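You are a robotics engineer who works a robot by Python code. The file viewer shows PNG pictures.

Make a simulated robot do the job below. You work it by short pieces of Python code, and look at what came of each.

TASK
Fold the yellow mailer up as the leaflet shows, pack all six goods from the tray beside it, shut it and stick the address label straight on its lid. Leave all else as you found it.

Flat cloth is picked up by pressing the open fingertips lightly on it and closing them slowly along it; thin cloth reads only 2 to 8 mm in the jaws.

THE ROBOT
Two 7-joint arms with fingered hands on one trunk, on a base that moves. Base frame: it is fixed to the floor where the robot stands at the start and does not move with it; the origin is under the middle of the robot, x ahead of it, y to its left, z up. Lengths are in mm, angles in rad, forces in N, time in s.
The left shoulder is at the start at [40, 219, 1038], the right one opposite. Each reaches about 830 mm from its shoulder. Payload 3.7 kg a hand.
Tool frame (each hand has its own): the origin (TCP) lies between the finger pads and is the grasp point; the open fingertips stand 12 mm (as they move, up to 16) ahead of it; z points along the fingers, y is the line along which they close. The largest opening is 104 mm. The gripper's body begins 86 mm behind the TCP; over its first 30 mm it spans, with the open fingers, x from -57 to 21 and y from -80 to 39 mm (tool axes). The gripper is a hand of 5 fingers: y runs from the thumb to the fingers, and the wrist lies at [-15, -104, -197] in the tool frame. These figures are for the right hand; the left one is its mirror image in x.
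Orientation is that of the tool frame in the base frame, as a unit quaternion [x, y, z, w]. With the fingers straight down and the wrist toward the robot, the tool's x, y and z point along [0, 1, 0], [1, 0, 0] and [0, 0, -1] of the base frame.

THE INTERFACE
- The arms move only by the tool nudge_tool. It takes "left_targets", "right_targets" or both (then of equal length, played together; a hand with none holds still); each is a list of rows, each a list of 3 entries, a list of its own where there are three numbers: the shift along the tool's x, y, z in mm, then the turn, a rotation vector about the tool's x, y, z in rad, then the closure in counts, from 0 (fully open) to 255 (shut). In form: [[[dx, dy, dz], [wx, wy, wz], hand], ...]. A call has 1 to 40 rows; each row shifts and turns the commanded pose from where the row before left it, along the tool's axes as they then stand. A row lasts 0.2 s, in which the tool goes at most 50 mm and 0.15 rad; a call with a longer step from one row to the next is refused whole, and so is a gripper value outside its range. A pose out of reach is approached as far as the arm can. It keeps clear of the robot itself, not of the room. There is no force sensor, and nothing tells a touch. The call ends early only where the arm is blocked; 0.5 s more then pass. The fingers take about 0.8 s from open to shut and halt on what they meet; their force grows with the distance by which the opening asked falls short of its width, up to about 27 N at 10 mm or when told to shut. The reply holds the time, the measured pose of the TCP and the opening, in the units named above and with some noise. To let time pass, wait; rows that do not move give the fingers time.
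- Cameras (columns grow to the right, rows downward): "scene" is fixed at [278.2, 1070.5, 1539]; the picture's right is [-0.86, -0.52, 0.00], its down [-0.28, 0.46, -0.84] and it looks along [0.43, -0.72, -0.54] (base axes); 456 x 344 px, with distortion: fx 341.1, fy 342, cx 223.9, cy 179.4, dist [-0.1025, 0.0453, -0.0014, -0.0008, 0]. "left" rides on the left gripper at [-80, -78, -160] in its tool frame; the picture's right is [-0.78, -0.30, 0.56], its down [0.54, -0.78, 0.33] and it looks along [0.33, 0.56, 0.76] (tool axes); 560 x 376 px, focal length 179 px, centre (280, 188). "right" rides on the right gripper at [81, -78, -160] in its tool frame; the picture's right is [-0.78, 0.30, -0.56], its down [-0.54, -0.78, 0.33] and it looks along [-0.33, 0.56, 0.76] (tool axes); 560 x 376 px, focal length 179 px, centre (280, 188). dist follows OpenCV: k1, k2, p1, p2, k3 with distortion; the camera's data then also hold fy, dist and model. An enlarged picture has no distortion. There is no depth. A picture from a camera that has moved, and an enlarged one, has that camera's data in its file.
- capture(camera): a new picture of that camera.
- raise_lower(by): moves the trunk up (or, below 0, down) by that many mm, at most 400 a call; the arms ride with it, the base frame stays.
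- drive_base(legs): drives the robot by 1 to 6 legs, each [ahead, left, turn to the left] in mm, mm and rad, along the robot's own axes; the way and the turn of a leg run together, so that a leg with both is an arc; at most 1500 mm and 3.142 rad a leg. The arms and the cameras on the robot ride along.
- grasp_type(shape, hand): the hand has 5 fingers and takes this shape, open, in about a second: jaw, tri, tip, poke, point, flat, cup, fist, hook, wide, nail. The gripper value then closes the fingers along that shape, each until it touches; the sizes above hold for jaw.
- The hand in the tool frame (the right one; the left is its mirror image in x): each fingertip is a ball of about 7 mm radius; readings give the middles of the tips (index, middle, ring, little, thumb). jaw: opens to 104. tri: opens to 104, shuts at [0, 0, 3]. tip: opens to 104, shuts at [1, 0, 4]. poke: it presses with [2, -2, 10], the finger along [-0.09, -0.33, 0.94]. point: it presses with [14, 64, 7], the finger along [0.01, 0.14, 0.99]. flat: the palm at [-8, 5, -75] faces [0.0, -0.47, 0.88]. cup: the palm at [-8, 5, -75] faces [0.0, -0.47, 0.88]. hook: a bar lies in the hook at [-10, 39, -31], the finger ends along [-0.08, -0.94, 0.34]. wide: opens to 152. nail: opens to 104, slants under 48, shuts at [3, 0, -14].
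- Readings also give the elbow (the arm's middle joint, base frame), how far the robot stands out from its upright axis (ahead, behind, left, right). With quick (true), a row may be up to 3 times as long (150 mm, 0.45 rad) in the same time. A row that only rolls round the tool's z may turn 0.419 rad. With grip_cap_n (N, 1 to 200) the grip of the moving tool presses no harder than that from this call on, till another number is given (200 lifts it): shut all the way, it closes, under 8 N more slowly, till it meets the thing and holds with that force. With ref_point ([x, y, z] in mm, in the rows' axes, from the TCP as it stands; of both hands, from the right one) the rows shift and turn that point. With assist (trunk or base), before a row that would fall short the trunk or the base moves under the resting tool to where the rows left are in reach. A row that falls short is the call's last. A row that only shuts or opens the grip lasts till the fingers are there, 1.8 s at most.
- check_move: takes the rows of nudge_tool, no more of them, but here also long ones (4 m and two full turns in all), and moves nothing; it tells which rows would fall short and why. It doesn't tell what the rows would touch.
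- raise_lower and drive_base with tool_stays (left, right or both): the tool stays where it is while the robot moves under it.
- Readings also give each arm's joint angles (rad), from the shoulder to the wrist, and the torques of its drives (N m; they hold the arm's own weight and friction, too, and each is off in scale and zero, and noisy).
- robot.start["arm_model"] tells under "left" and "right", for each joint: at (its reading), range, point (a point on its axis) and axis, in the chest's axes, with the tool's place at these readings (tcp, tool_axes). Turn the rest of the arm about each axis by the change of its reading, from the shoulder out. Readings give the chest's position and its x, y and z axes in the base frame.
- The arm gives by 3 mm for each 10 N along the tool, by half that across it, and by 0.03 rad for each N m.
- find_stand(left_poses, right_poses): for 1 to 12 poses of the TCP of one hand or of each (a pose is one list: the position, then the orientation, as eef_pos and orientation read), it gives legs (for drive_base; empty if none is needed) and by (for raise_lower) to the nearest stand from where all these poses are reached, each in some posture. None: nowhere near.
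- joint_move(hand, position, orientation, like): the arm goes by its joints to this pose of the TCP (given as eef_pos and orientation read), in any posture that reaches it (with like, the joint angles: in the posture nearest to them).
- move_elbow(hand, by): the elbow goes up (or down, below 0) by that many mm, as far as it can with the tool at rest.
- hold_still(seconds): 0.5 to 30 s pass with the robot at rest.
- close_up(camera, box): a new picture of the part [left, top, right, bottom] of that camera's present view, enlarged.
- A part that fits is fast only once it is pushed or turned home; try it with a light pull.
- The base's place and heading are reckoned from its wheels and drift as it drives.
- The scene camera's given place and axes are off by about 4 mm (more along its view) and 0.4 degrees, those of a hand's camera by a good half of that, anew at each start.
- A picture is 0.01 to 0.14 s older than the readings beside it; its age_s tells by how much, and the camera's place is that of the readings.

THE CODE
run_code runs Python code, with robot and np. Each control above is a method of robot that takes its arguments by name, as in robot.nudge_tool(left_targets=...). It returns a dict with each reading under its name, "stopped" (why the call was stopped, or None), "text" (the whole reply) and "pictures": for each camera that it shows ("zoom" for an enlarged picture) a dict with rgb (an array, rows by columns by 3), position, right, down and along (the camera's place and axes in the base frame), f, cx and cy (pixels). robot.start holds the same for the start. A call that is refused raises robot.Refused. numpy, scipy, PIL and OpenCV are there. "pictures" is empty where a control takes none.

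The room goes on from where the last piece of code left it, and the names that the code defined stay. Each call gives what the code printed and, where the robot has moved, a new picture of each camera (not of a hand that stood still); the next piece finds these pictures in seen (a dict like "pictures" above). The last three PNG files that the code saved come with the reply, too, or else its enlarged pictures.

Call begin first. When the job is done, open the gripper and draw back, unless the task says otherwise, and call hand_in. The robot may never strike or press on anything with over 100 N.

Request:
begin()

```text
The code runs in /workdir/runs/start0.
clock: 0.0
left_eef_pos: [515.8, 173.1, 1151.8]
left_orientation: [0.707, 0.707, 0.0, 0.001]
left_width: 103.8
left_shape: jaw
left_fingertips: [[-6.1, 57.7, 2.3], [11.1, 58.2, 4.7], [28.7, 60.1, -0.5], [43.1, 56.9, -18.8], [0.5, -59.0, 2.6]]
left_joint angles: [1.848, 0.492, -0.871, 1.44, 1.143, -2.011, 0.735]
left_joint torques: [14.44, -0.73, 3.66, 1.23, -0.43, 0.57, 0.0]
left_elbow: [313.7, 355.0, 1126.3]
right_eef_pos: [388.6, -302.9, 1115.3]
right_orientation: [0.707, 0.707, 0.0, -0.001]
right_width: 103.5
right_shape: jaw
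right_fingertips: [[6.5, 58.2, 2.7], [-11.5, 59.4, 4.5], [-28.4, 59.2, 0.1], [-42.5, 57.2, -19.4], [-0.1, -59.4, 2.6]]
right_joint angles: [0.086, 2.222, 0.496, 1.93, -1.101, 1.246, -2.522]
right_joint torques: [6.42, 9.1, 4.4, -2.71, -0.44, -0.69, 0.1]
right_elbow: [41.4, -467.8, 1238.1]
trunk travel left (down, up): [-275.0, 196.0]
robot x, y, heading: [2.5, 0.2, 0.001]
stands out: [592.0, 409.0, 434.0, 546.0]
chest position: [0.9, -1.6, 1036.0]
chest axes: [[1.0, 0.0, -0.0009], [0.0, 1.0, 0.0007], [0.0009, -0.0007, 1.0]]
at 0 s; pictures: scene, right, left
```

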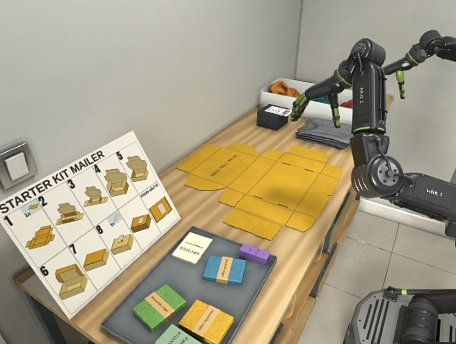

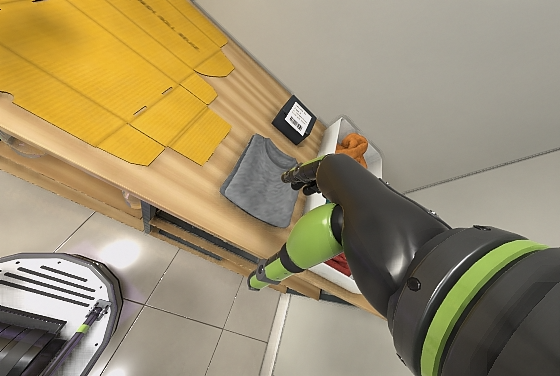

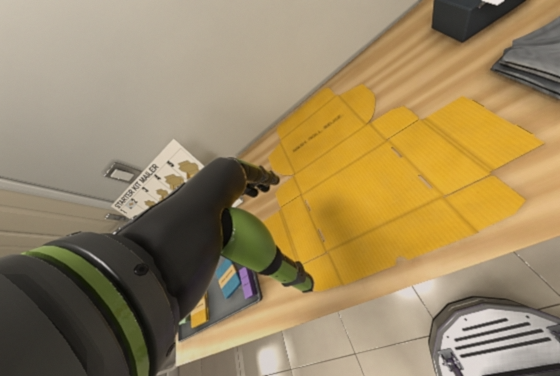

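```python
from PIL import Image
import os, json
print(robot.start.keys())
print(json.dumps(robot.start['arm_model'],default=str))
def save(p,name,scale=1):
    im=Image.fromarray(p['rgb'])
    if scale!=1: im=im.resize((int(im.width*scale),int(im.height*scale)),Image.LANCZOS)
    im.save(name)
r=robot.close_up(camera='scene',box=[0,125,190,325]); z1=r['pictures']['zoom']; print(z1['rgb'].shape, {k:v for k,v in z1.items() if k!='rgb'}); save(z1,'a.png')
r=robot.close_up(camera='scene',box=[165,130,355,250]); z2=r['pictures']['zoom']; save(z2,'b.png')
r=robot.close_up(camera='scene',box=[95,215,285,344]); z3=r['pictures']['zoom']; save(z3,'c.png')
print(r['text'])
```

```text
dict_keys(['stopped', 'text', 'clock', 'left_eef_pos', 'left_orientation', 'left_width', 'left_shape', 'left_fingertips', 'left_joint angles', 'left_joint torques', 'left_elbow', 'right_eef_pos', 'right_orientation', 'right_width', 'right_shape', 'right_fingertips', 'right_joint angles', 'right_joint torques', 'right_elbow', 'trunk travel left (down, up)', 'robot x, y, heading', 'stands out', 'chest position', 'chest axes', 'pictures', 'arm_model'])
{"left": {"at": [1.84813, 0.49183, -0.87005, 1.44007, 1.14267, -2.0101, 0.73478], "range": [[-1.15192, 2.96706], [-0.40143, 2.56563], [-2.56563, 2.56563], [0.03491, 2.51327], [-2.86234, 2.86234], [-2.00713, 2.00713], [-3.00197, 3.00197]], "point": [[39.0, 151.3, 0.5], [39.0, 219.9, 0.5], [119.7, 264.8, 23.5], [311.3, 356.2, 91.6], [353.8, 310.6, 164.3], [409.3, 190.0, 312.6], [442.5, 189.9, 268.7]], "axis": [[0.0, -1.0, 0.0007], [-0.2747, 0.0007, 0.9615], [-0.8476, -0.4724, -0.2418], [0.5027, -0.5688, -0.6509], [-0.279, 0.6059, -0.745], [-0.5355, -0.7421, -0.403], [-0.6027, 0.0016, 0.7979]], "slides": [false, false, false, false, false, false, false], "tcp":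 [514.0, 174.6, 115.5], "tool_axes": [[0.0008, 1.0, -0.0014], [1.0, -0.0008, 0.0012], [0.0012, -0.0014, -1.0]]}, "right": {"at": [0.08552, 2.2225, 0.49602, 1.93068, -1.1006, 1.24669, -2.52287], "range": [[-1.15192, 2.96706], [-0.40143, 2.56563], [-2.56563, 2.56563], [0.03491, 2.51327], [-2.86234, 2.86234], [-2.00713, 2.00713], [-3.00197, 3.00197]], "point": [[39.0, -149.9, 0.7], [39.0, -218.4, 0.8], [34.1, -294.0, 58.3], [39.3, -464.7, 201.7], [120.0, -426.0, 235.9], [280.8, -316.4, 277.9], [314.0, -316.4, 234.0]], "axis": [[0.0, -1.0, 0.0007], [-0.9963, -0.0001, -0.0863], [-0.0524, -0.7947, 0.6048], [-0.5345, 0.5339, 0.6552], [0.808, 0.5502, 0.2108], [-0.4633, 0.8142, -0.3499], [0.6025, -0.0002, -0.7981]], "slides": [false, false, false, false, false, false, false], "tcp": [385.4, -301.5, 80.7], "tool_axes": [[-0.0004, 1.0, -0.0005], [1.0, 0.0004, 0.0008], [0.0008, -0.0005, -1.0]]}}
(347, 456, 3) {'position': array([ 278.2, 1070.5, 1539. ]), 'right': array([-0.8572, -0.515 ,  0.    ]), 'down': array([-0.2789,  0.4642, -0.8407]), 'along': array([ 0.4329, -0.7206, -0.5415]), 'f': 565.4, 'cx': 413.9, 'cy': 93.0, 'age_s': 0.034}
2.32 times; it has an f, cx and cy of its own
at 0 s; pictures: a.png, b.png, c.png
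```

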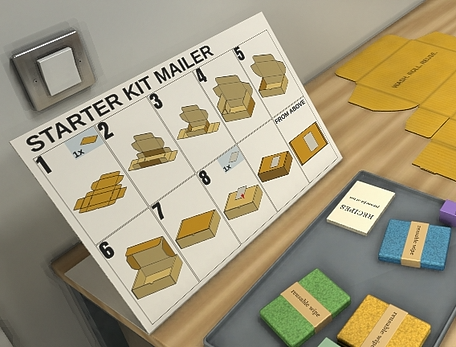

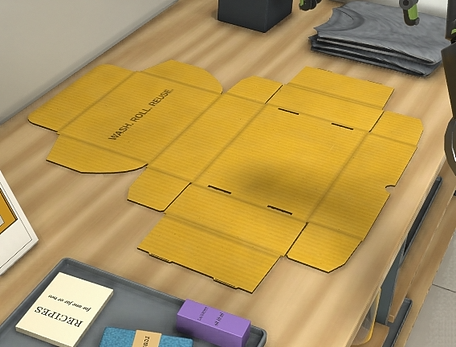

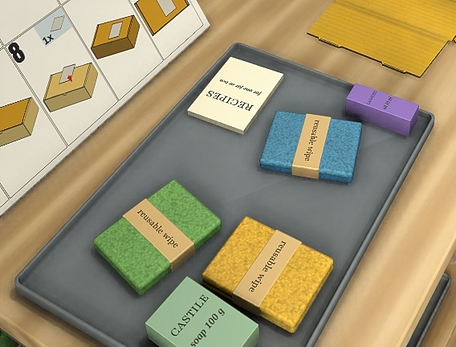

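```python
r=robot.close_up(camera='scene',box=[15,180,95,260]); save(r['pictures']['zoom'],'a.png',2.5)
r=robot.close_up(camera='scene',box=[75,145,155,215]); save(r['pictures']['zoom'],'b.png',2.5)
r=robot.close_up(camera='scene',box=[40,235,120,305]); save(r['pictures']['zoom'],'c.png',2.5)
```

```text
at 0 s; pictures: a.png, b.png, c.png
```

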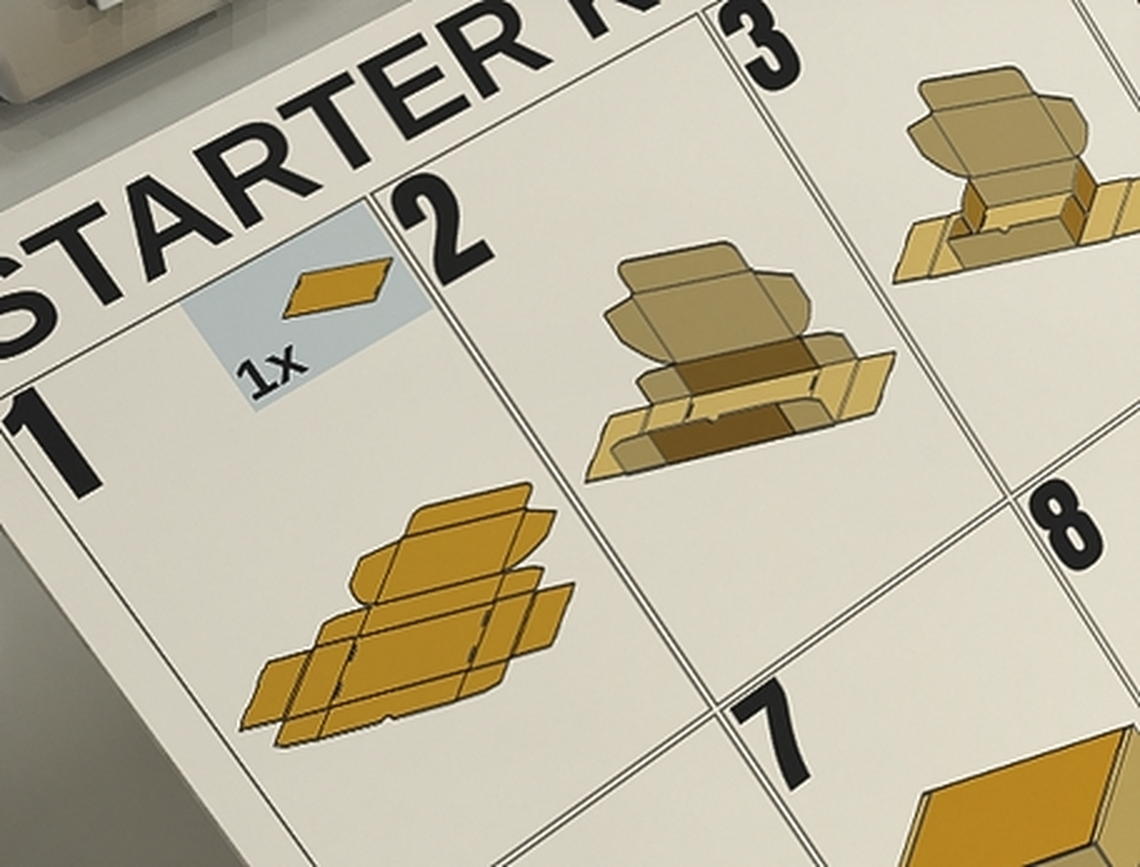

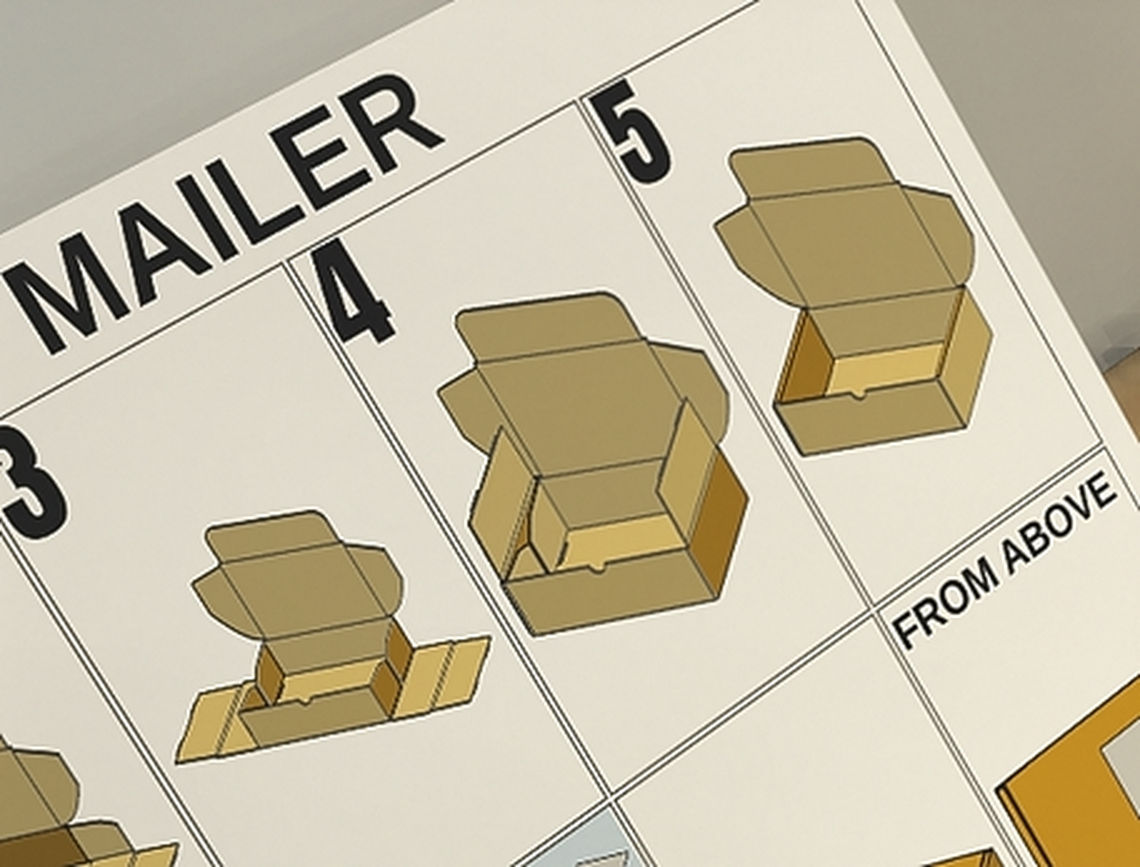

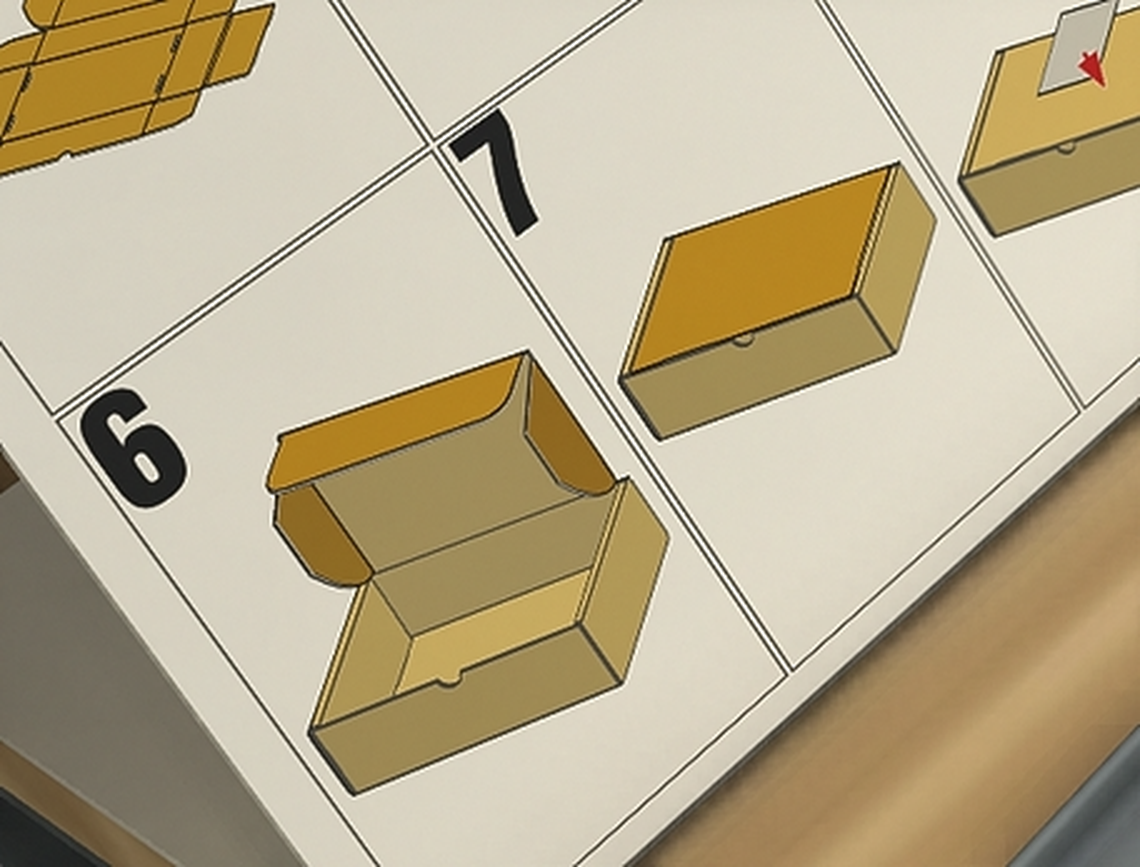

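```python
r=robot.close_up(camera='scene',box=[100,185,180,260]); save(r['pictures']['zoom'],'a.png',2.5)
r=robot.close_up(camera='scene',box=[245,85,315,140]); save(r['pictures']['zoom'],'b.png',2.5)
r=robot.close_up(camera='right',box=[255,85,335,155]); save(r['pictures']['zoom'],'c.png',2)
```

```text
at 0 s; pictures: a.png, b.png, c.png
```

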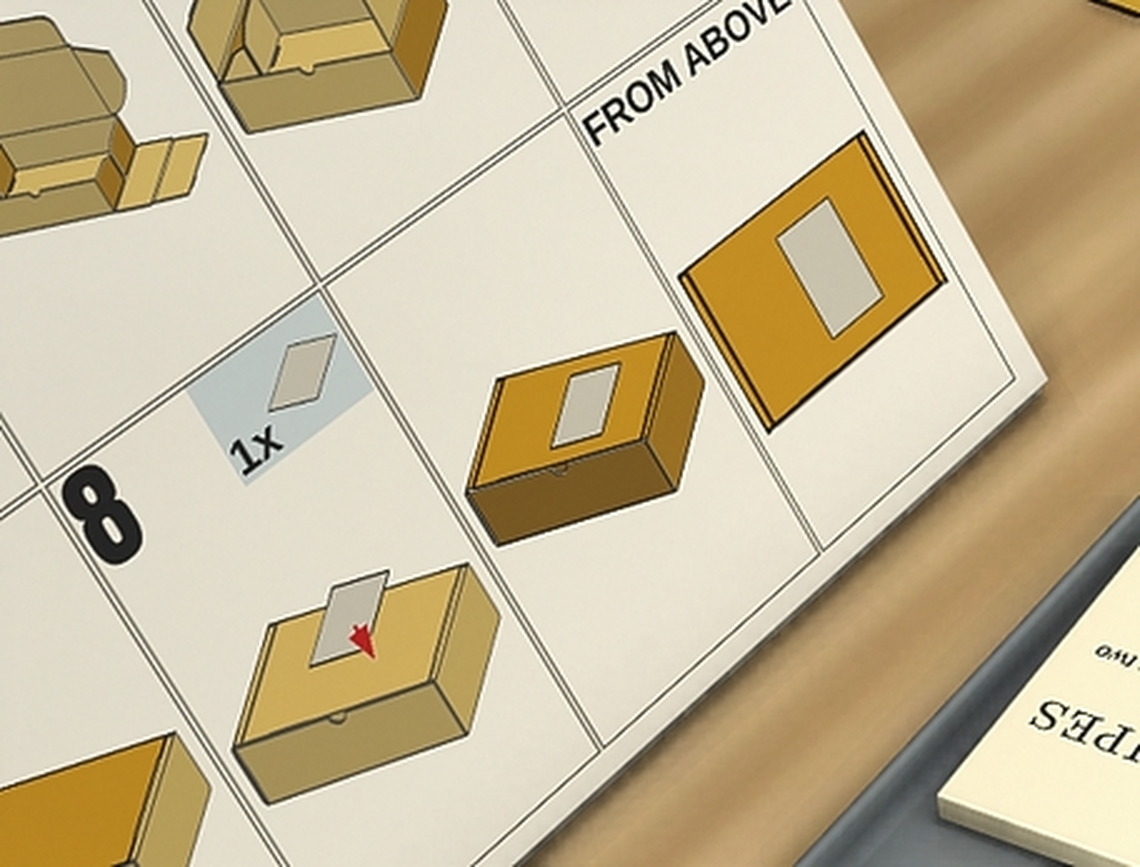

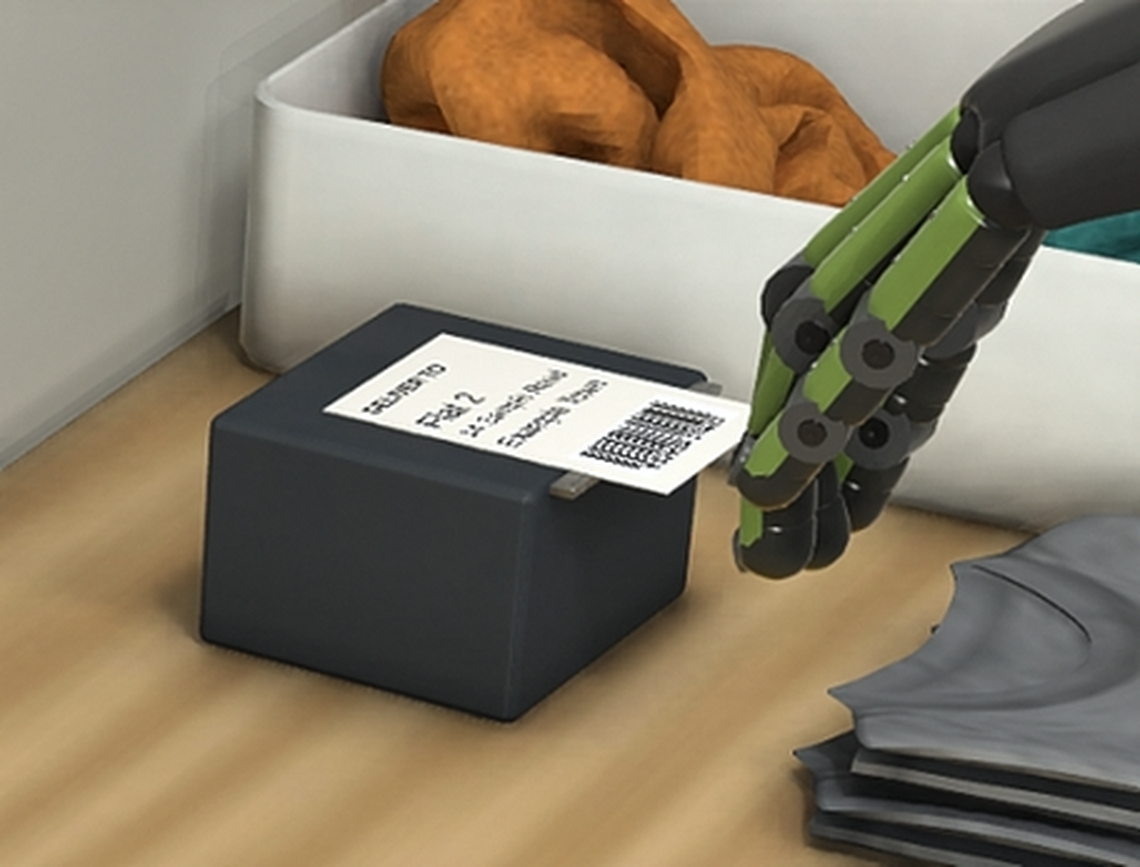

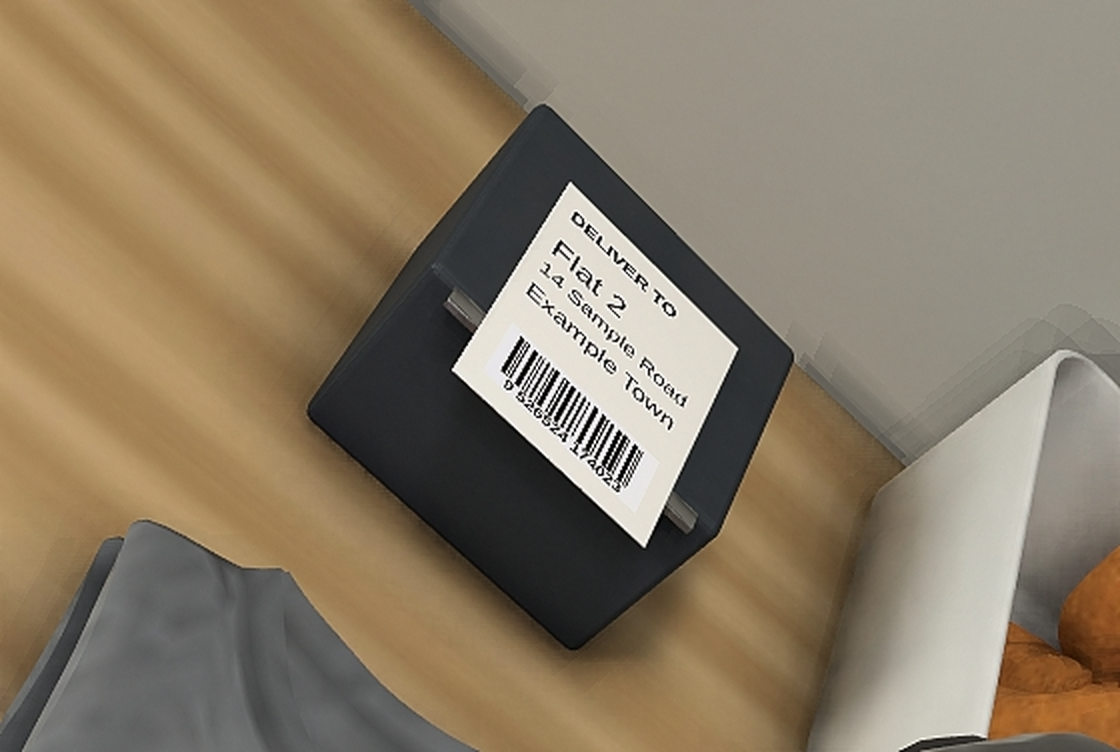

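```python
import time, cv2
from scipy.spatial.transform import Rotation as Rot, Slerp
from PIL import ImageDraw
np.set_printoptions(precision=3,suppress=True,linewidth=160)
def camR(p): return np.array([p['right'],p['down'],p['along']],float)
def ray(p,uv):
    u,v=uv
    if 'dist' in p and p['dist'] is not None:
        K=np.array([[p['f'],0,p['cx']],[0,p.get('fy',p['f']),p['cy']],[0,0,1.]])
        x,y=cv2.undistortPoints(np.array([[[u,v]]],float),K,np.array(p['dist'],float))[0,0]
    else:
        x,y=(u-p['cx'])/p['f'],(v-p['cy'])/p['f']
    d=camR(p).T@np.array([x,y,1.]); return np.array(p['position'],float),d/np.linalg.norm(d)
def proj(p,X):
    X=np.asarray(X,float); c=(X-np.array(p['position']))@camR(p).T
    x=c[...,0]/c[...,2]; y=c[...,1]/c[...,2]
    if 'dist' in p and p['dist'] is not None:
        k1,k2,p1,p2,k3=p['dist']; r2=x*x+y*y; s=1+k1*r2+k2*r2*r2+k3*r2**3
        x,y=x*s+2*p1*x*y+p2*(r2+2*x*x), y*s+p1*(r2+2*y*y)+2*p2*x*y
    out=np.stack([p['f']*x+p['cx'],p.get('fy',p['f'])*y+p['cy']],-1)
    out[c[...,2]<=0]=-1e4
    return out
def onz(p,uv,z):
    o,d=ray(p,uv); return o+d*(z-o[2])/d[2]
def tri(*obs):
    A=np.zeros((3,3));b=np.zeros(3);rs=[]
    for p,uv in obs:
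        o,d=ray(p,uv);M=np.eye(3)-np.outer(d,d);A+=M;b+=M@o;rs.append((o,M))
    X=np.linalg.solve(A,b); return X,[round(float(np.linalg.norm(M@(X-o))),1) for o,M in rs]
for k,p in robot.start['pictures'].items(): print(k,{a:b for a,b in p.items() if a!='rgb'})
zs=robot.close_up(camera='scene',box=[170,135,350,245])['pictures']['zoom']; save(zs,'a.png',2.5)
zl=robot.close_up(camera='left',box=[260,70,560,300])['pictures']['zoom']; save(zl,'b.png',2)
zr=robot.close_up(camera='right',box=[0,0,260,180])['pictures']['zoom']; save(zr,'c.png',2)
```

```text
scene {'position': array([ 278.2, 1070.5, 1539. ]), 'right': array([-0.857, -0.515,  0.   ]), 'down': array([-0.279,  0.464, -0.841]), 'along': array([ 0.433, -0.721, -0.541]), 'f': 341.1, 'cx': 223.9, 'cy': 179.4, 'fy': 342.0, 'dist': array([-0.102,  0.045, -0.001, -0.001,  0.   ]), 'model': 'radial', 'age_s': 0.034}
right {'position': array([ 309.6, -222.7, 1275.1]), 'right': array([ 0.297, -0.777,  0.554]), 'down': array([-0.778, -0.533, -0.331]), 'along': array([ 0.553, -0.333, -0.763]), 'f': 179.4, 'cx': 280.0, 'cy': 188.0, 'age_s': 0.047}
left {'position': array([ 438.8,   93.7, 1311.4]), 'right': array([-0.297, -0.776, -0.557]), 'down': array([-0.777,  0.535, -0.332]), 'along': array([ 0.556,  0.334, -0.761]), 'f': 179.4, 'cx': 280.0, 'cy': 188.0, 'age_s': 0.033}
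at 0 s; pictures: a.png, b.png, c.png
```

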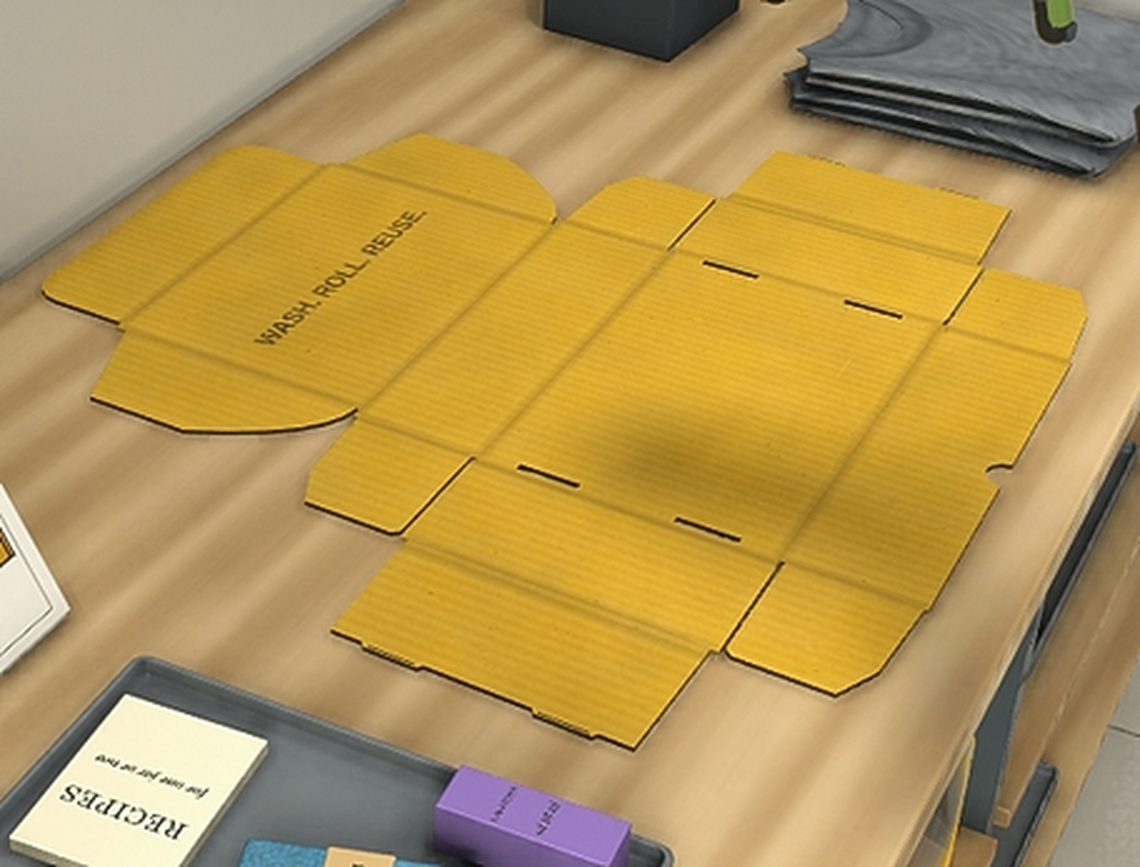

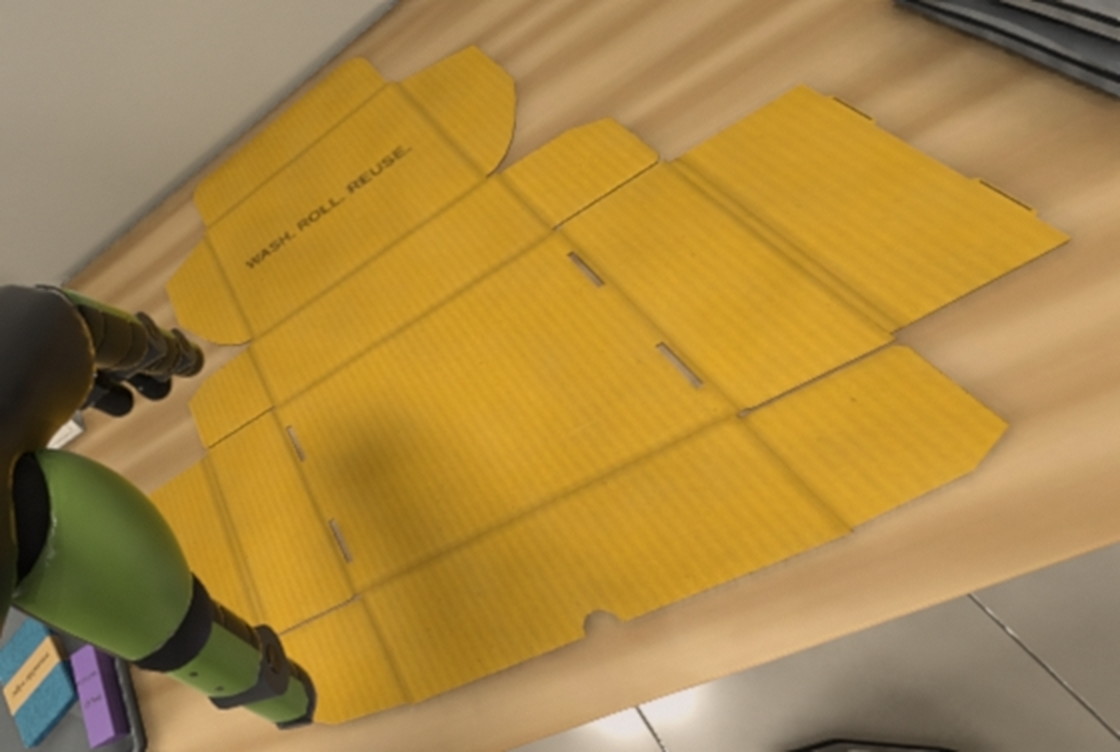

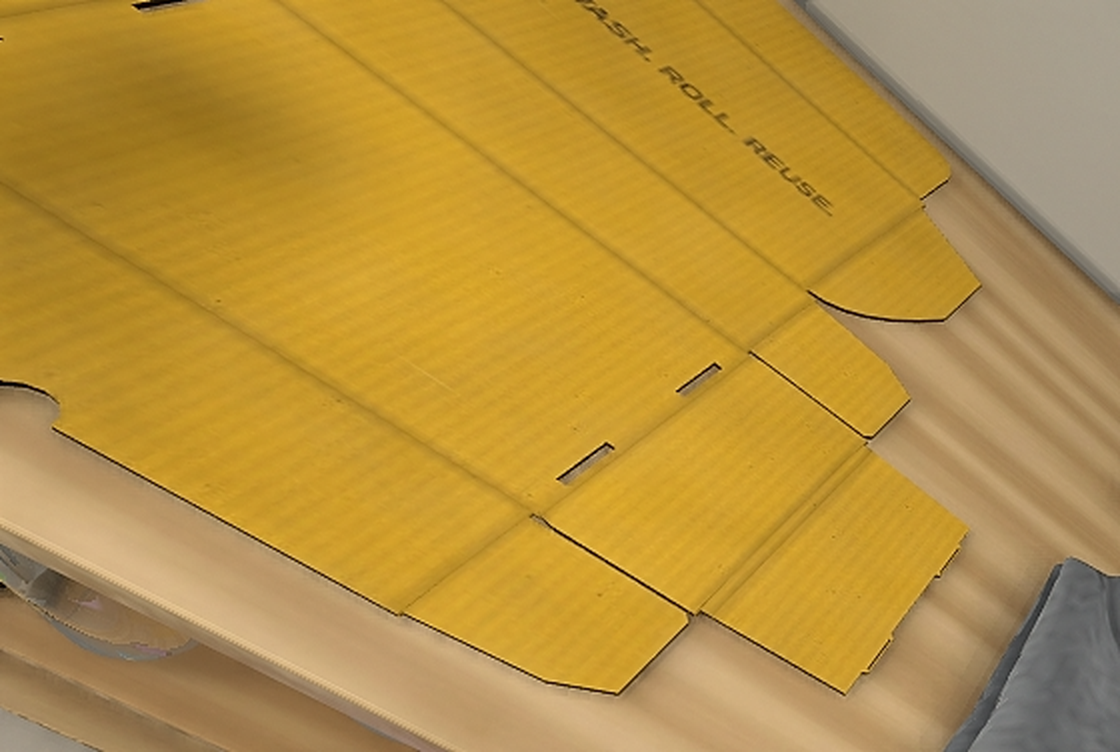

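```python
def S(uv,s): return ((uv[0]+.5)/s-.5,(uv[1]+.5)/s-.5)
pts={'baseBR':((669,249),(555,229),(750,352)),'baseFR':((945,323),(742,413),(533,516)),
 'inR_back':((777,151),(802,85),(968,529)),'inR_front':((1010,208),(1070,239),(846,693)),
 'wingR':((419,133),(472,45),(982,286)),'earFR':((1086,319),(977,468),(547,680))}
for k,(a,b,c) in pts.items():
    print(k,tri((zs,S(a,2.5)),(zl,S(b,2)),(zr,S(c,2))),tri((zl,S(b,2)),(zr,S(c,2))))
for k,(a,b) in {'baseBL':((473,458),(273,409)),'baseFL':((781,563),(355,596)),'wingL':((91,398),(165,286))}.items():
    print(k,tri((zs,S(a,2.5)),(zl,S(b,2))))
```

```text
baseBR (array([696.558, -30.61 , 872.677]), [5.9, 5.1, 4.8]) (array([702.794, -29.04 , 860.074]), [0.4, 0.4])
baseFR (array([522.011, -31.506, 874.498]), [4.6, 5.6, 4.8]) (array([525.604, -29.577, 860.718]), [0.2, 0.2])
inR_back (array([ 686.984, -189.769,  873.309]), [6.8, 5.8, 4.9]) (array([ 693.513, -191.646,  859.848]), [0.3, 0.3])
inR_front (array([ 529.499, -190.026,  874.508]), [5.7, 7.2, 4.5]) (array([ 534.101, -192.293,  858.687]), [1.0, 1.0])
wingR (array([909.114, -89.533, 871.447]), [7.9, 5.6, 5.7]) (array([920.704, -89.125, 857.501]), [0.0, 0.0])
earFR (array([453.8  , -86.356, 871.468]), [3.4, 4.8, 3.2]) (array([455.667, -85.761, 860.707]), [0.4, 0.4])
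baseBL (array([696.178, 231.413, 876.362]), [2.3, 2.3])
baseFL (array([523.673, 232.315, 877.484]), [0.8, 0.8])
wingL (array([908.71 , 288.429, 873.601]), [3.1, 3.1])
at 0 s; pictures: none, as the robot has not moved
```

```python
lib = r'''
import numpy as np, cv2, time
from PIL import Image, ImageDraw
from scipy.spatial.transform import Rotation as Rot, Slerp
from scipy.optimize import least_squares
A=lambda *x: np.array(x if len(x)>1 else x[0],float)
def unit(v): v=np.asarray(v,float); return v/np.linalg.norm(v)
def Rzy(z,y):
    z=unit(z); y=np.asarray(y,float); y=unit(y-z*(y@z)); return Rot.from_matrix(np.stack([np.cross(y,z),y,z],1))
def Rax(ax,deg): return Rot.from_rotvec(unit(ax)*np.radians(deg))
RX=lambda d:Rax([1,0,0],d); RY=lambda d:Rax([0,1,0],d); RZ=lambda d:Rax([0,0,1],d)
DOWN=Rzy([0,0,-1],[1,0,0])
AM=robot.start['arm_model']
def rodr(ax,a):
    K=np.array([[0,-ax[2],ax[1]],[ax[2],0,-ax[0]],[-ax[1],ax[0],0]]); return np.eye(3)+np.sin(a)*K+(1-np.cos(a))*K@K
_AM={h:dict(at=A(m['at']),pt=A(m['point']),ax=np.array([unit(a) for a in m['axis']]),tcp=A(m['tcp']),T=Rot.from_matrix(A(m['tool_axes']).T).as_matrix(),rng=A(m['range'])) for h,m in AM.items()}
def fk(h,q,chest=None,full=False):
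    m=_AM[h]; R=np.eye(3); t=np.zeros(3); P=[];Ax=[]
    for i in range(7):
        p=R@m['pt'][i]+t; a=R@m['ax'][i]; P.append(p);Ax.append(a)
        Q=rodr(a,q[i]-m['at'][i]); R=Q@R; t=Q@(t-p)+p
    c=A(ST['chest position']) if chest is None else A(chest)
    pos=R@m['tcp']+t+c
    if full: return pos,R@m['T'],np.array(P)+c,np.array(Ax)
    return pos,R@m['T']
def ik(h,pos,rot,q0=None,chest=None,it=60,margin=0.03):
    m=_AM[h]; q=A(ST[h+'_joint angles']) if q0 is None else A(q0).copy(); Rt=rot.as_matrix()
    lo=m['rng'][:,0]+margin; hi=m['rng'][:,1]-margin
    for k in range(it):
        p,R,P,Ax=fk(h,q,chest,True)
        e=np.r_[(pos-p)/300,Rot.from_matrix(Rt@R.T).as_rotvec()]
        if np.linalg.norm(e)<1e-3: break
        J=np.vstack([np.cross(Ax,p-P).T/300,Ax.T]); W=np.ones(7)
        for _ in range(3):
            Jw=J*W; dq=Jw.T@np.linalg.solve(Jw@Jw.T+2e-3*np.eye(6),e)
            bad=((q<=lo+1e-6)&(dq<0))|((q>=hi-1e-6)&(dq>0))
            if not bad.any(): break
            W[bad]=0
        dq*=min(1,0.4/max(1e-9,abs(dq).max())); q=np.clip(q+dq,lo,hi)
    return q,float(np.linalg.norm(e))
def iks(h,pos,rot,chest=None,n=25,seed=0):
    m=_AM[h]; rs=np.random.RandomState(seed); out=[]
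    for k in range(n):
        q,e=ik(h,A(pos),rot,rs.uniform(m['rng'][:,0],m['rng'][:,1]),chest)
        if e<3e-3:
            mg=np.minimum(q-m['rng'][:,0],m['rng'][:,1]-q).min()
            out.append((round(mg,2),q,fk(h,q,chest,True)[2][3]))
    return sorted(out,key=lambda x:-x[0])
def upd(r):
    for k,v in r.items():
        if k not in('pictures','text','arm_model'): ST[k]=v
    return r
def meas(h): return A(ST[h+'_eef_pos']),Rot.from_quat(ST[h+'_orientation'])
def sync(h=None):
    for k in ([h] if h else ['left','right']):
        CMD[k][0],CMD[k][1]=meas(k)
def err(h):
    p,R=meas(h); return p-CMD[h][0],np.degrees((R*CMD[h][1].inv()).as_rotvec())
def rep(hs=('left','right')):
    for h in hs:
        p,R=meas(h); e=err(h)
        print(h[0].upper(),p.round(1),'err',e[0].round(1),e[1].round(1),'w',ST[h+'_width'],'q',A(ST[h+'_joint angles']).round(2))
def plan(L=None,R=None,v=25,w=0.12):
    W={h:x for h,x in(('left',L),('right',R)) if x is not None}
    n=len(next(iter(W.values()))); cur={h:list(CMD[h]) for h in W}; seq={h:[] for h in W}
    for i in range(n):
        tg={};k=1
        for h in W:
            x=list(W[h][i])+[None]*3
            tg[h]=[cur[h][0] if x[0] is None else A(x[0]),cur[h][1] if x[1] is None else x[1],cur[h][2] if x[2] is None else x[2]]
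            k=max(k,int(np.ceil(np.linalg.norm(tg[h][0]-cur[h][0])/v-1e-6)),int(np.ceil((tg[h][1]*cur[h][1].inv()).magnitude()/w-1e-6)))
        for h in W:
            rv=(tg[h][1]*cur[h][1].inv()).as_rotvec()
            for j in range(1,k+1):
                s=j/k; seq[h].append([cur[h][0]+(tg[h][0]-cur[h][0])*s,Rot.from_rotvec(rv*s)*cur[h][1],cur[h][2]+(tg[h][2]-cur[h][2])*s])
            cur[h]=tg[h]
    return seq
def torows(h,sq,start=None):
    p,R,_=CMD[h] if start is None else start; rows=[]
    for P,Q,g in sq:
        rows.append([[float(x) for x in R.inv().apply(P-p)],[float(x) for x in (R.inv()*Q).as_rotvec()],int(round(min(255,max(0,g))))]); p,R=P,Q
    return rows
class Halt(Exception): pass
def go(L=None,R=None,v=25,w=0.12,ok=False,**kw):
    seq=plan(L,R,v,w); n=len(next(iter(seq.values())))
    for i in range(0,n,40):
        a={h+'_targets':torows(h,s[i:i+40]) for h,s in seq.items()}
        r=upd(robot.nudge_tool(**a,**kw)); LAST[0]=r
        for h,s in seq.items(): CMD[h]=list(s[i:i+40][-1])
        if r['stopped'] or 'short' in r['text']:
            print('STOP',r['stopped'],'|',r['text'][:500]); rep(seq.keys())
            for h in seq: sync(h)
            if not ok: raise Halt()
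            return r
    return r
def mv(h,*wps,**kw):
    return go(**{('L' if h=='left' else 'R'):list(wps)},**kw)
def chk(L=None,R=None):
    seq=plan(L,R,1e4,10)
    return robot.check_move(**{h+'_targets':torows(h,s) for h,s in seq.items()})['text']
def jm(h,p,R,like=None):
    kw={} if like is None else dict(like=[float(x) for x in like])
    r=upd(robot.joint_move(hand=h,position=[float(x) for x in p],orientation=[float(x) for x in R.as_quat()],**kw)); LAST[0]=r
    CMD[h][0]=A(p);CMD[h][1]=R
    if r['stopped'] or np.linalg.norm(err(h)[0])>5:
        print('JM',r['stopped'],r['text'][:400]); sync(h); raise Halt()
    return r
def shape(h,s):
    r=upd(robot.grasp_type(shape=s,hand=h)); CMD[h][2]=0; return r
def hold(s=0.5): return upd(robot.hold_still(seconds=s))
def tips(h):
    p,R=meas(h); return p+R.apply(A(ST[h+'_fingertips']))
'''
open('lib.py','w').write(lib)
ST={};LAST=[None]
exec(lib)
upd(robot.start)
CMD={h:[*meas(h),0] for h in('left','right')}
for h in CMD:
    p,R=fk(h,ST[h+'_joint angles']); print(p,meas(h)[0])
print(chk(L=[(A(500,200,1150),DOWN)]))
for cz in (1036,1130,1220):
  for h,y in(('left',230),('right',-30)):
    s=iks(h,A(520,y,900),DOWN,chest=A(1,-1,cz))
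    print(cz,h,len(s))
    for x in s[:3]: print('  ',x)
```

```text
[ 514.827  173.191 1151.094] [ 515.8  173.1 1151.8]
[ 386.544 -303.193 1117.094] [ 388.6 -302.9 1115.3]
every row is in reach
left fingertips at the last pose, as now bent (base frame): [[557.0, 195.0, 1148.0], [558.0, 212.0, 1147.0], [559.0, 229.0, 1151.0], [556.0, 244.0, 1170.0], [440.0, 201.0, 1149.0]]
1036 left 13
   (np.float64(0.59), array([ 1.607,  0.974, -1.415,  1.928, -2.014,  1.364, -2.168]), array([ 234.423,  470.151, 1046.615]))
   (np.float64(0.36), array([ 1.161,  0.839, -0.822,  1.928,  0.934, -1.646,  0.804]), array([250.089, 444.884, 960.131]))
   (np.float64(0.33), array([ 1.118,  0.809, -0.758,  1.928, -2.238,  1.681, -2.364]), array([252.331, 438.83 , 949.402]))
1036 right 5
   (np.float64(0.37), array([ 1.535,  0.387, -1.332,  1.766, -2.192,  1.638, -1.861]), array([ 341.043, -321.059, 1031.126]))
   (np.float64(0.2), array([ 1.328,  0.311, -1.072,  1.766, -2.384,  1.808, -2.01 ]), array([ 340.667, -299.82 ,  972.52 ]))
   (np.float64(0.15), array([ 1.262,  0.273, -0.987,  1.766, -2.459,  1.86 , -2.072]), array([ 338.704, -289.017,  953.545]))
1130 left 19
   (np.float64(0.57), array([ 0.975,  0.882, -0.915,  1.942,  0.788, -1.433,  0.858]), array([ 223.994,  453.649, 1020.589]))
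   (np.float64(0.55), array([ 1.09 ,  0.928, -1.07 ,  1.942, -2.309,  1.368, -2.22 ]), array([ 225.534,  462.253, 1044.502]))
   (np.float64(0.45), array([ 0.8  ,  0.763, -0.657,  1.942,  0.688, -1.556,  0.723]), array([221.789, 429.094, 976.171]))
1130 right 13
   (np.float64(0.47), array([ 1.334,  0.399, -1.392,  1.78 , -2.394,  1.54 , -1.824]), array([ 332.469, -324.526, 1064.388]))
   (np.float64(0.26), array([ 1.004,  0.271, -0.979,  1.78 ,  0.454, -1.747,  1.018]), array([ 307.71 , -288.385,  974.014]))
   (np.float64(0.15), array([ 0.982,  0.257, -0.95 ,  1.78 , -2.712,  1.759, -2.148]), array([ 305.257, -284.256,  968.189]))
1220 left 14
   (np.float64(0.65), array([ 0.913,  0.903, -1.126,  1.865,  0.654, -1.191,  0.964]), array([ 212.184,  456.568, 1098.397]))
   (np.float64(0.65), array([ 0.805,  0.863, -0.977,  1.865,  0.622, -1.242,  0.891]), array([ 205.663,  449.027, 1076.826]))
   (np.float64(0.65), array([ 0.609,  0.738, -0.683,  1.865,  0.536, -1.351,  0.718]), array([ 192.034,  422.721, 1029.731]))
1220 right 14
   (np.float64(0.39), array([ 0.625,  0.114, -0.735,  1.704,  0.072, -1.612,  0.743]), array([ 237.631, -242.345,  972.94 ]))
   (np.float64(0.39), array([ 0.59 ,  0.073, -0.681,  1.705,  0.023, -1.616,  0.685]), array([ 229.723, -230.283,  966.033]))
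   (np.float64(0.27), array([ 1.135,  0.386, -1.421,  1.704, -2.594,  1.422, -1.822]), array([ 314.493, -320.491, 1096.543]))
at 0 s; pictures: scene
```

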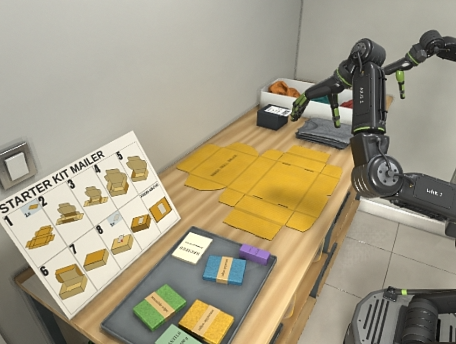

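```python
r=upd(robot.raise_lower(by=150)); print(r['stopped'])
r=upd(robot.drive_base(legs=[[0,100,0]])); print(r['text'])
sync()
```

```text
None
clock: 4.2
left_eef_pos: [516.4, 277.8, 1301.5]
left_orientation: [0.706, 0.708, -0.001, 0.001]
left_width: 103.8
left_shape: jaw
left_fingertips: [[-6.1, 57.7, 2.3], [11.1, 58.2, 4.7], [28.7, 60.1, -0.5], [43.1, 56.9, -18.8], [0.5, -59.0, 2.6]]
left_joint angles: [1.852, 0.49, -0.869, 1.438, 1.143, -2.014, 0.733]
left_joint torques: [14.93, -1.63, 3.15, 0.91, -0.48, 0.53, 0.07]
left_elbow: [312.7, 458.0, 1276.6]
right_eef_pos: [389.0, -198.3, 1267.1]
right_orientation: [0.706, 0.708, -0.001, -0.001]
right_width: 103.5
right_shape: jaw
right_fingertips: [[6.5, 58.2, 2.7], [-11.5, 59.4, 4.5], [-28.4, 59.2, 0.1], [-42.5, 57.2, -19.4], [-0.1, -59.4, 2.6]]
right_joint angles: [0.087, 2.224, 0.499, 1.927, -1.096, 1.251, -2.524]
right_joint torques: [6.79, 8.71, 4.12, -2.82, -0.51, -0.61, 0.08]
right_elbow: [39.9, -362.7, 1391.2]
trunk travel left (down, up): [-424.0, 48.0]
robot x, y, heading: [-3.9, 101.1, -0.0]
stands out: [593.0, 327.0, 436.0, 544.0]
chest position: [2.4, 103.0, 1186.5]
chest axes: [[1.0, 0.0019, -0.0017], [-0.0019, 1.0, -0.0007], [0.0017, 0.0007, 1.0]]
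at 4 s; pictures: scene, right, left
```

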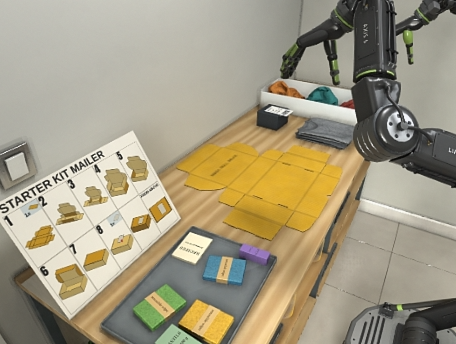

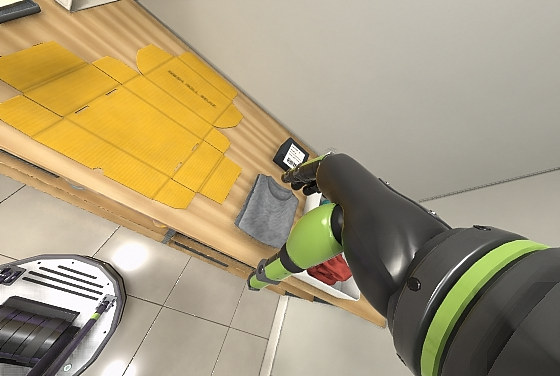

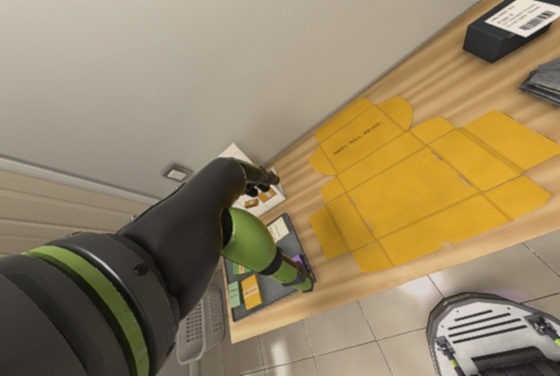

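```python
def cap(c,box=None):
    r=robot.capture(camera=c) if box is None else robot.close_up(camera=c,box=[int(b) for b in box])
    p=dict(r['pictures'][c if box is None else 'zoom']); p['cam']=c
    if c!='scene': p['tool']=meas(c)
    return p
V=[]
def grab():
    hold(0.5)
    for c in('left','right'): V.append(cap(c))
grab()
go(L=[(A(520,380,1120),DOWN)],R=[(A(520,-180,1120),DOWN)],v=35); grab(); rep()
go(L=[(A(640,330,1050),DOWN)],R=[(A(640,-130,1050),DOWN)],v=35); grab(); rep()
go(L=[(A(620,300,1080),RZ(-35)*RY(-20)*DOWN)],R=[(A(620,-100,1080),RZ(35)*RY(-20)*DOWN)],v=35); grab(); rep()
go(L=[(A(540,330,1000),RY(-20)*DOWN)],R=[(A(540,-130,1000),RY(-20)*DOWN)],v=35); grab(); rep()
im=np.vstack([np.hstack([V[2*i]['rgb'],V[2*i+1]['rgb']]) for i in range(1,4)]); Image.fromarray(im).save('a.png')
```

```text
L [ 519.2  380.5 1119. ] err [-0.8  0.5 -1. ] [-0.   0.   0.2] w 103.8 q [ 1.51  1.   -1.05  1.84  1.2  -1.57  0.74]
R [ 519.5 -179.9 1121.6] err [-0.5  0.1  1.6] [ 0.   0.2 -0. ] w 103.8 q [-0.48  2.35  0.51  1.84 -1.4   0.8  -2.33]
L [ 638.7  329.  1049.8] err [-1.3 -1.  -0.2] [0.  0.  0.2] w 103.8 q [ 1.46  0.67 -1.18  1.39  1.02 -1.36  0.66]
R [ 639.1 -131.2 1048.3] err [-0.9 -1.2 -1.7] [0.2 0.2 0. ] w 103.8 q [-1.    2.56  0.8   1.39 -1.47  0.76 -2.35]
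STOP None | clock: 12.6
left_eef_pos: [615.9, 297.2, 1081.2]
left_orientation: [0.874, 0.454, 0.082, 0.154]
left_width: 103.8
left_shape: jaw
left_fingertips: [[-6.1, 57.7, 2.3], [11.1, 58.2, 4.7], [28.7, 60.1, -0.5], [43.1, 56.9, -18.8], [0.5, -59.0, 2.6]]
left_joint angles: [1.297, 0.878, -1.025, 1.588, 1.368, -0.901, 0.023]
left_joint torques: [14.01, 2.01, 6.26, 2.67, -0.03, 0.95, 0.02]
left_elbow: [247.2, 553.5, 1138.5]
right_eef_pos: [620.1, -102.5, 1077.6]
right_orientation: [0.482, 0.861, 0.142, 0.0
L [ 615.9  297.2 1081.2] err [-4.1 -2.8  1.2] [ 0.1 -0.2 -0.1] w 103.8 q [ 1.3   0.88 -1.02  1.59  1.37 -0.9   0.02]
R [ 620.1 -102.5 1077.6] err [ 0.1 -2.5 -2.4] [-0.5  1.4 -3.4] w 103.8 q [-1.14  2.24  1.1   1.59 -1.43  0.47 -3.  ]
Traceback (most recent call last):
  File "code8", line 14, in <module>
    go(L=[(A(620,300,1080),RZ(-35)*RY(-20)*DOWN)],R=[(A(620,-100,1080),RZ(35)*RY(-20)*DOWN)],v=35); grab(); rep()
    ~~^^^^^^^^^^^^^^^^^^^^^^^^^^^^^^^^^^^^^^^^^^^^^^^^^^^^^^^^^^^^^^^^^^^^^^^^^^^^^^^^^^^^^^^^^^^^
Halt
at 13 s; pictures: scene, right, left
```

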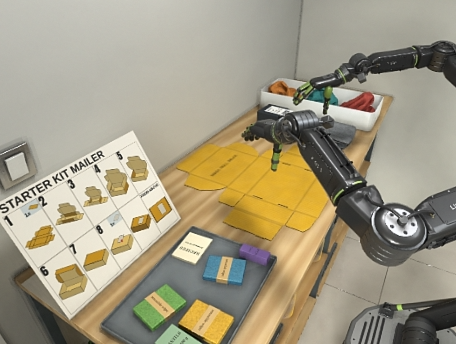

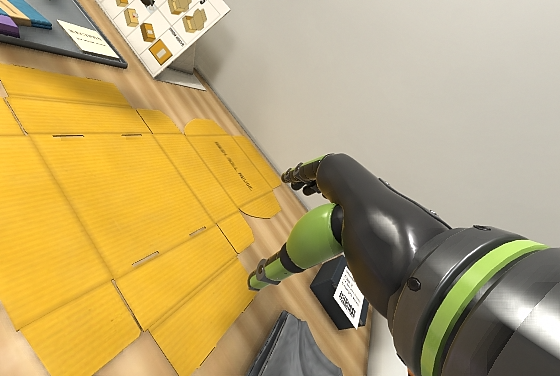

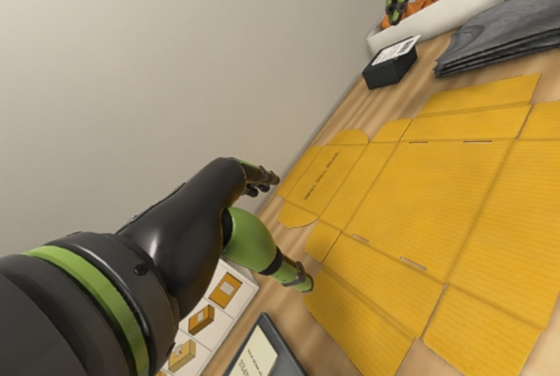

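```python
grab()
go(R=[(A(540,-200,1180),RY(-10)*DOWN)],v=35)
jm('right',A(540,-200,1180),RY(-20)*DOWN,like=[1.3,0.9,-1.0,1.7,1.2,-1.2,0.5]); rep()
go(L=[(A(540,330,1000),RY(-20)*DOWN)],R=[(A(540,-130,1000),RY(-20)*DOWN)],v=35); grab(); rep()
go(L=[(A(600,330,1060),RZ(20)*RX(15)*DOWN)],R=[(A(600,-130,1060),RZ(-20)*RX(-15)*DOWN)],v=35); grab(); rep()
im=np.vstack([np.hstack([V[2*i]['rgb'],V[2*i+1]['rgb']]) for i in (1,2,4)]); Image.fromarray(im).save('a.png')
```

```text
L [ 617.7  298.2 1081.5] err [1.8 1.  0.3] [0.1 0.2 0.3] w 103.8 q [ 1.28  0.87 -1.02  1.58  1.36 -0.9   0.02]
R [ 538.6 -200.4 1179.3] err [-1.4 -0.4 -0.7] [ 0.2 -0.  -0.1] w 103.8 q [ 1.46  1.13 -0.94  1.97  1.03 -1.35  0.76]
L [ 542.3  332.8 1000.2] err [2.3 2.8 0.2] [-0.2  0.4 -0.3] w 103.8 q [ 1.02  1.01 -1.04  2.1   0.5  -1.2   1.08]
R [ 539.9 -130.1 1001.2] err [-0.1 -0.1  1.2] [ 0.2 -0.  -0.1] w 103.8 q [ 1.08  1.04 -1.13  2.12  0.49 -1.19  1.13]
L [ 604.   331.9 1059.7] err [ 4.   1.9 -0.3] [ 0.   0.3 -0.2] w 103.8 q [ 1.43  0.52 -1.14  1.46  0.68 -1.83  0.92]
R [ 600.9 -128.7 1056.9] err [ 0.9  1.3 -3.1] [-0.2  0.1  0. ] w 103.8 q [ 1.45  0.54 -1.18  1.48  0.71 -1.82  0.95]
at 25 s; pictures: scene, right, left, a.png
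```

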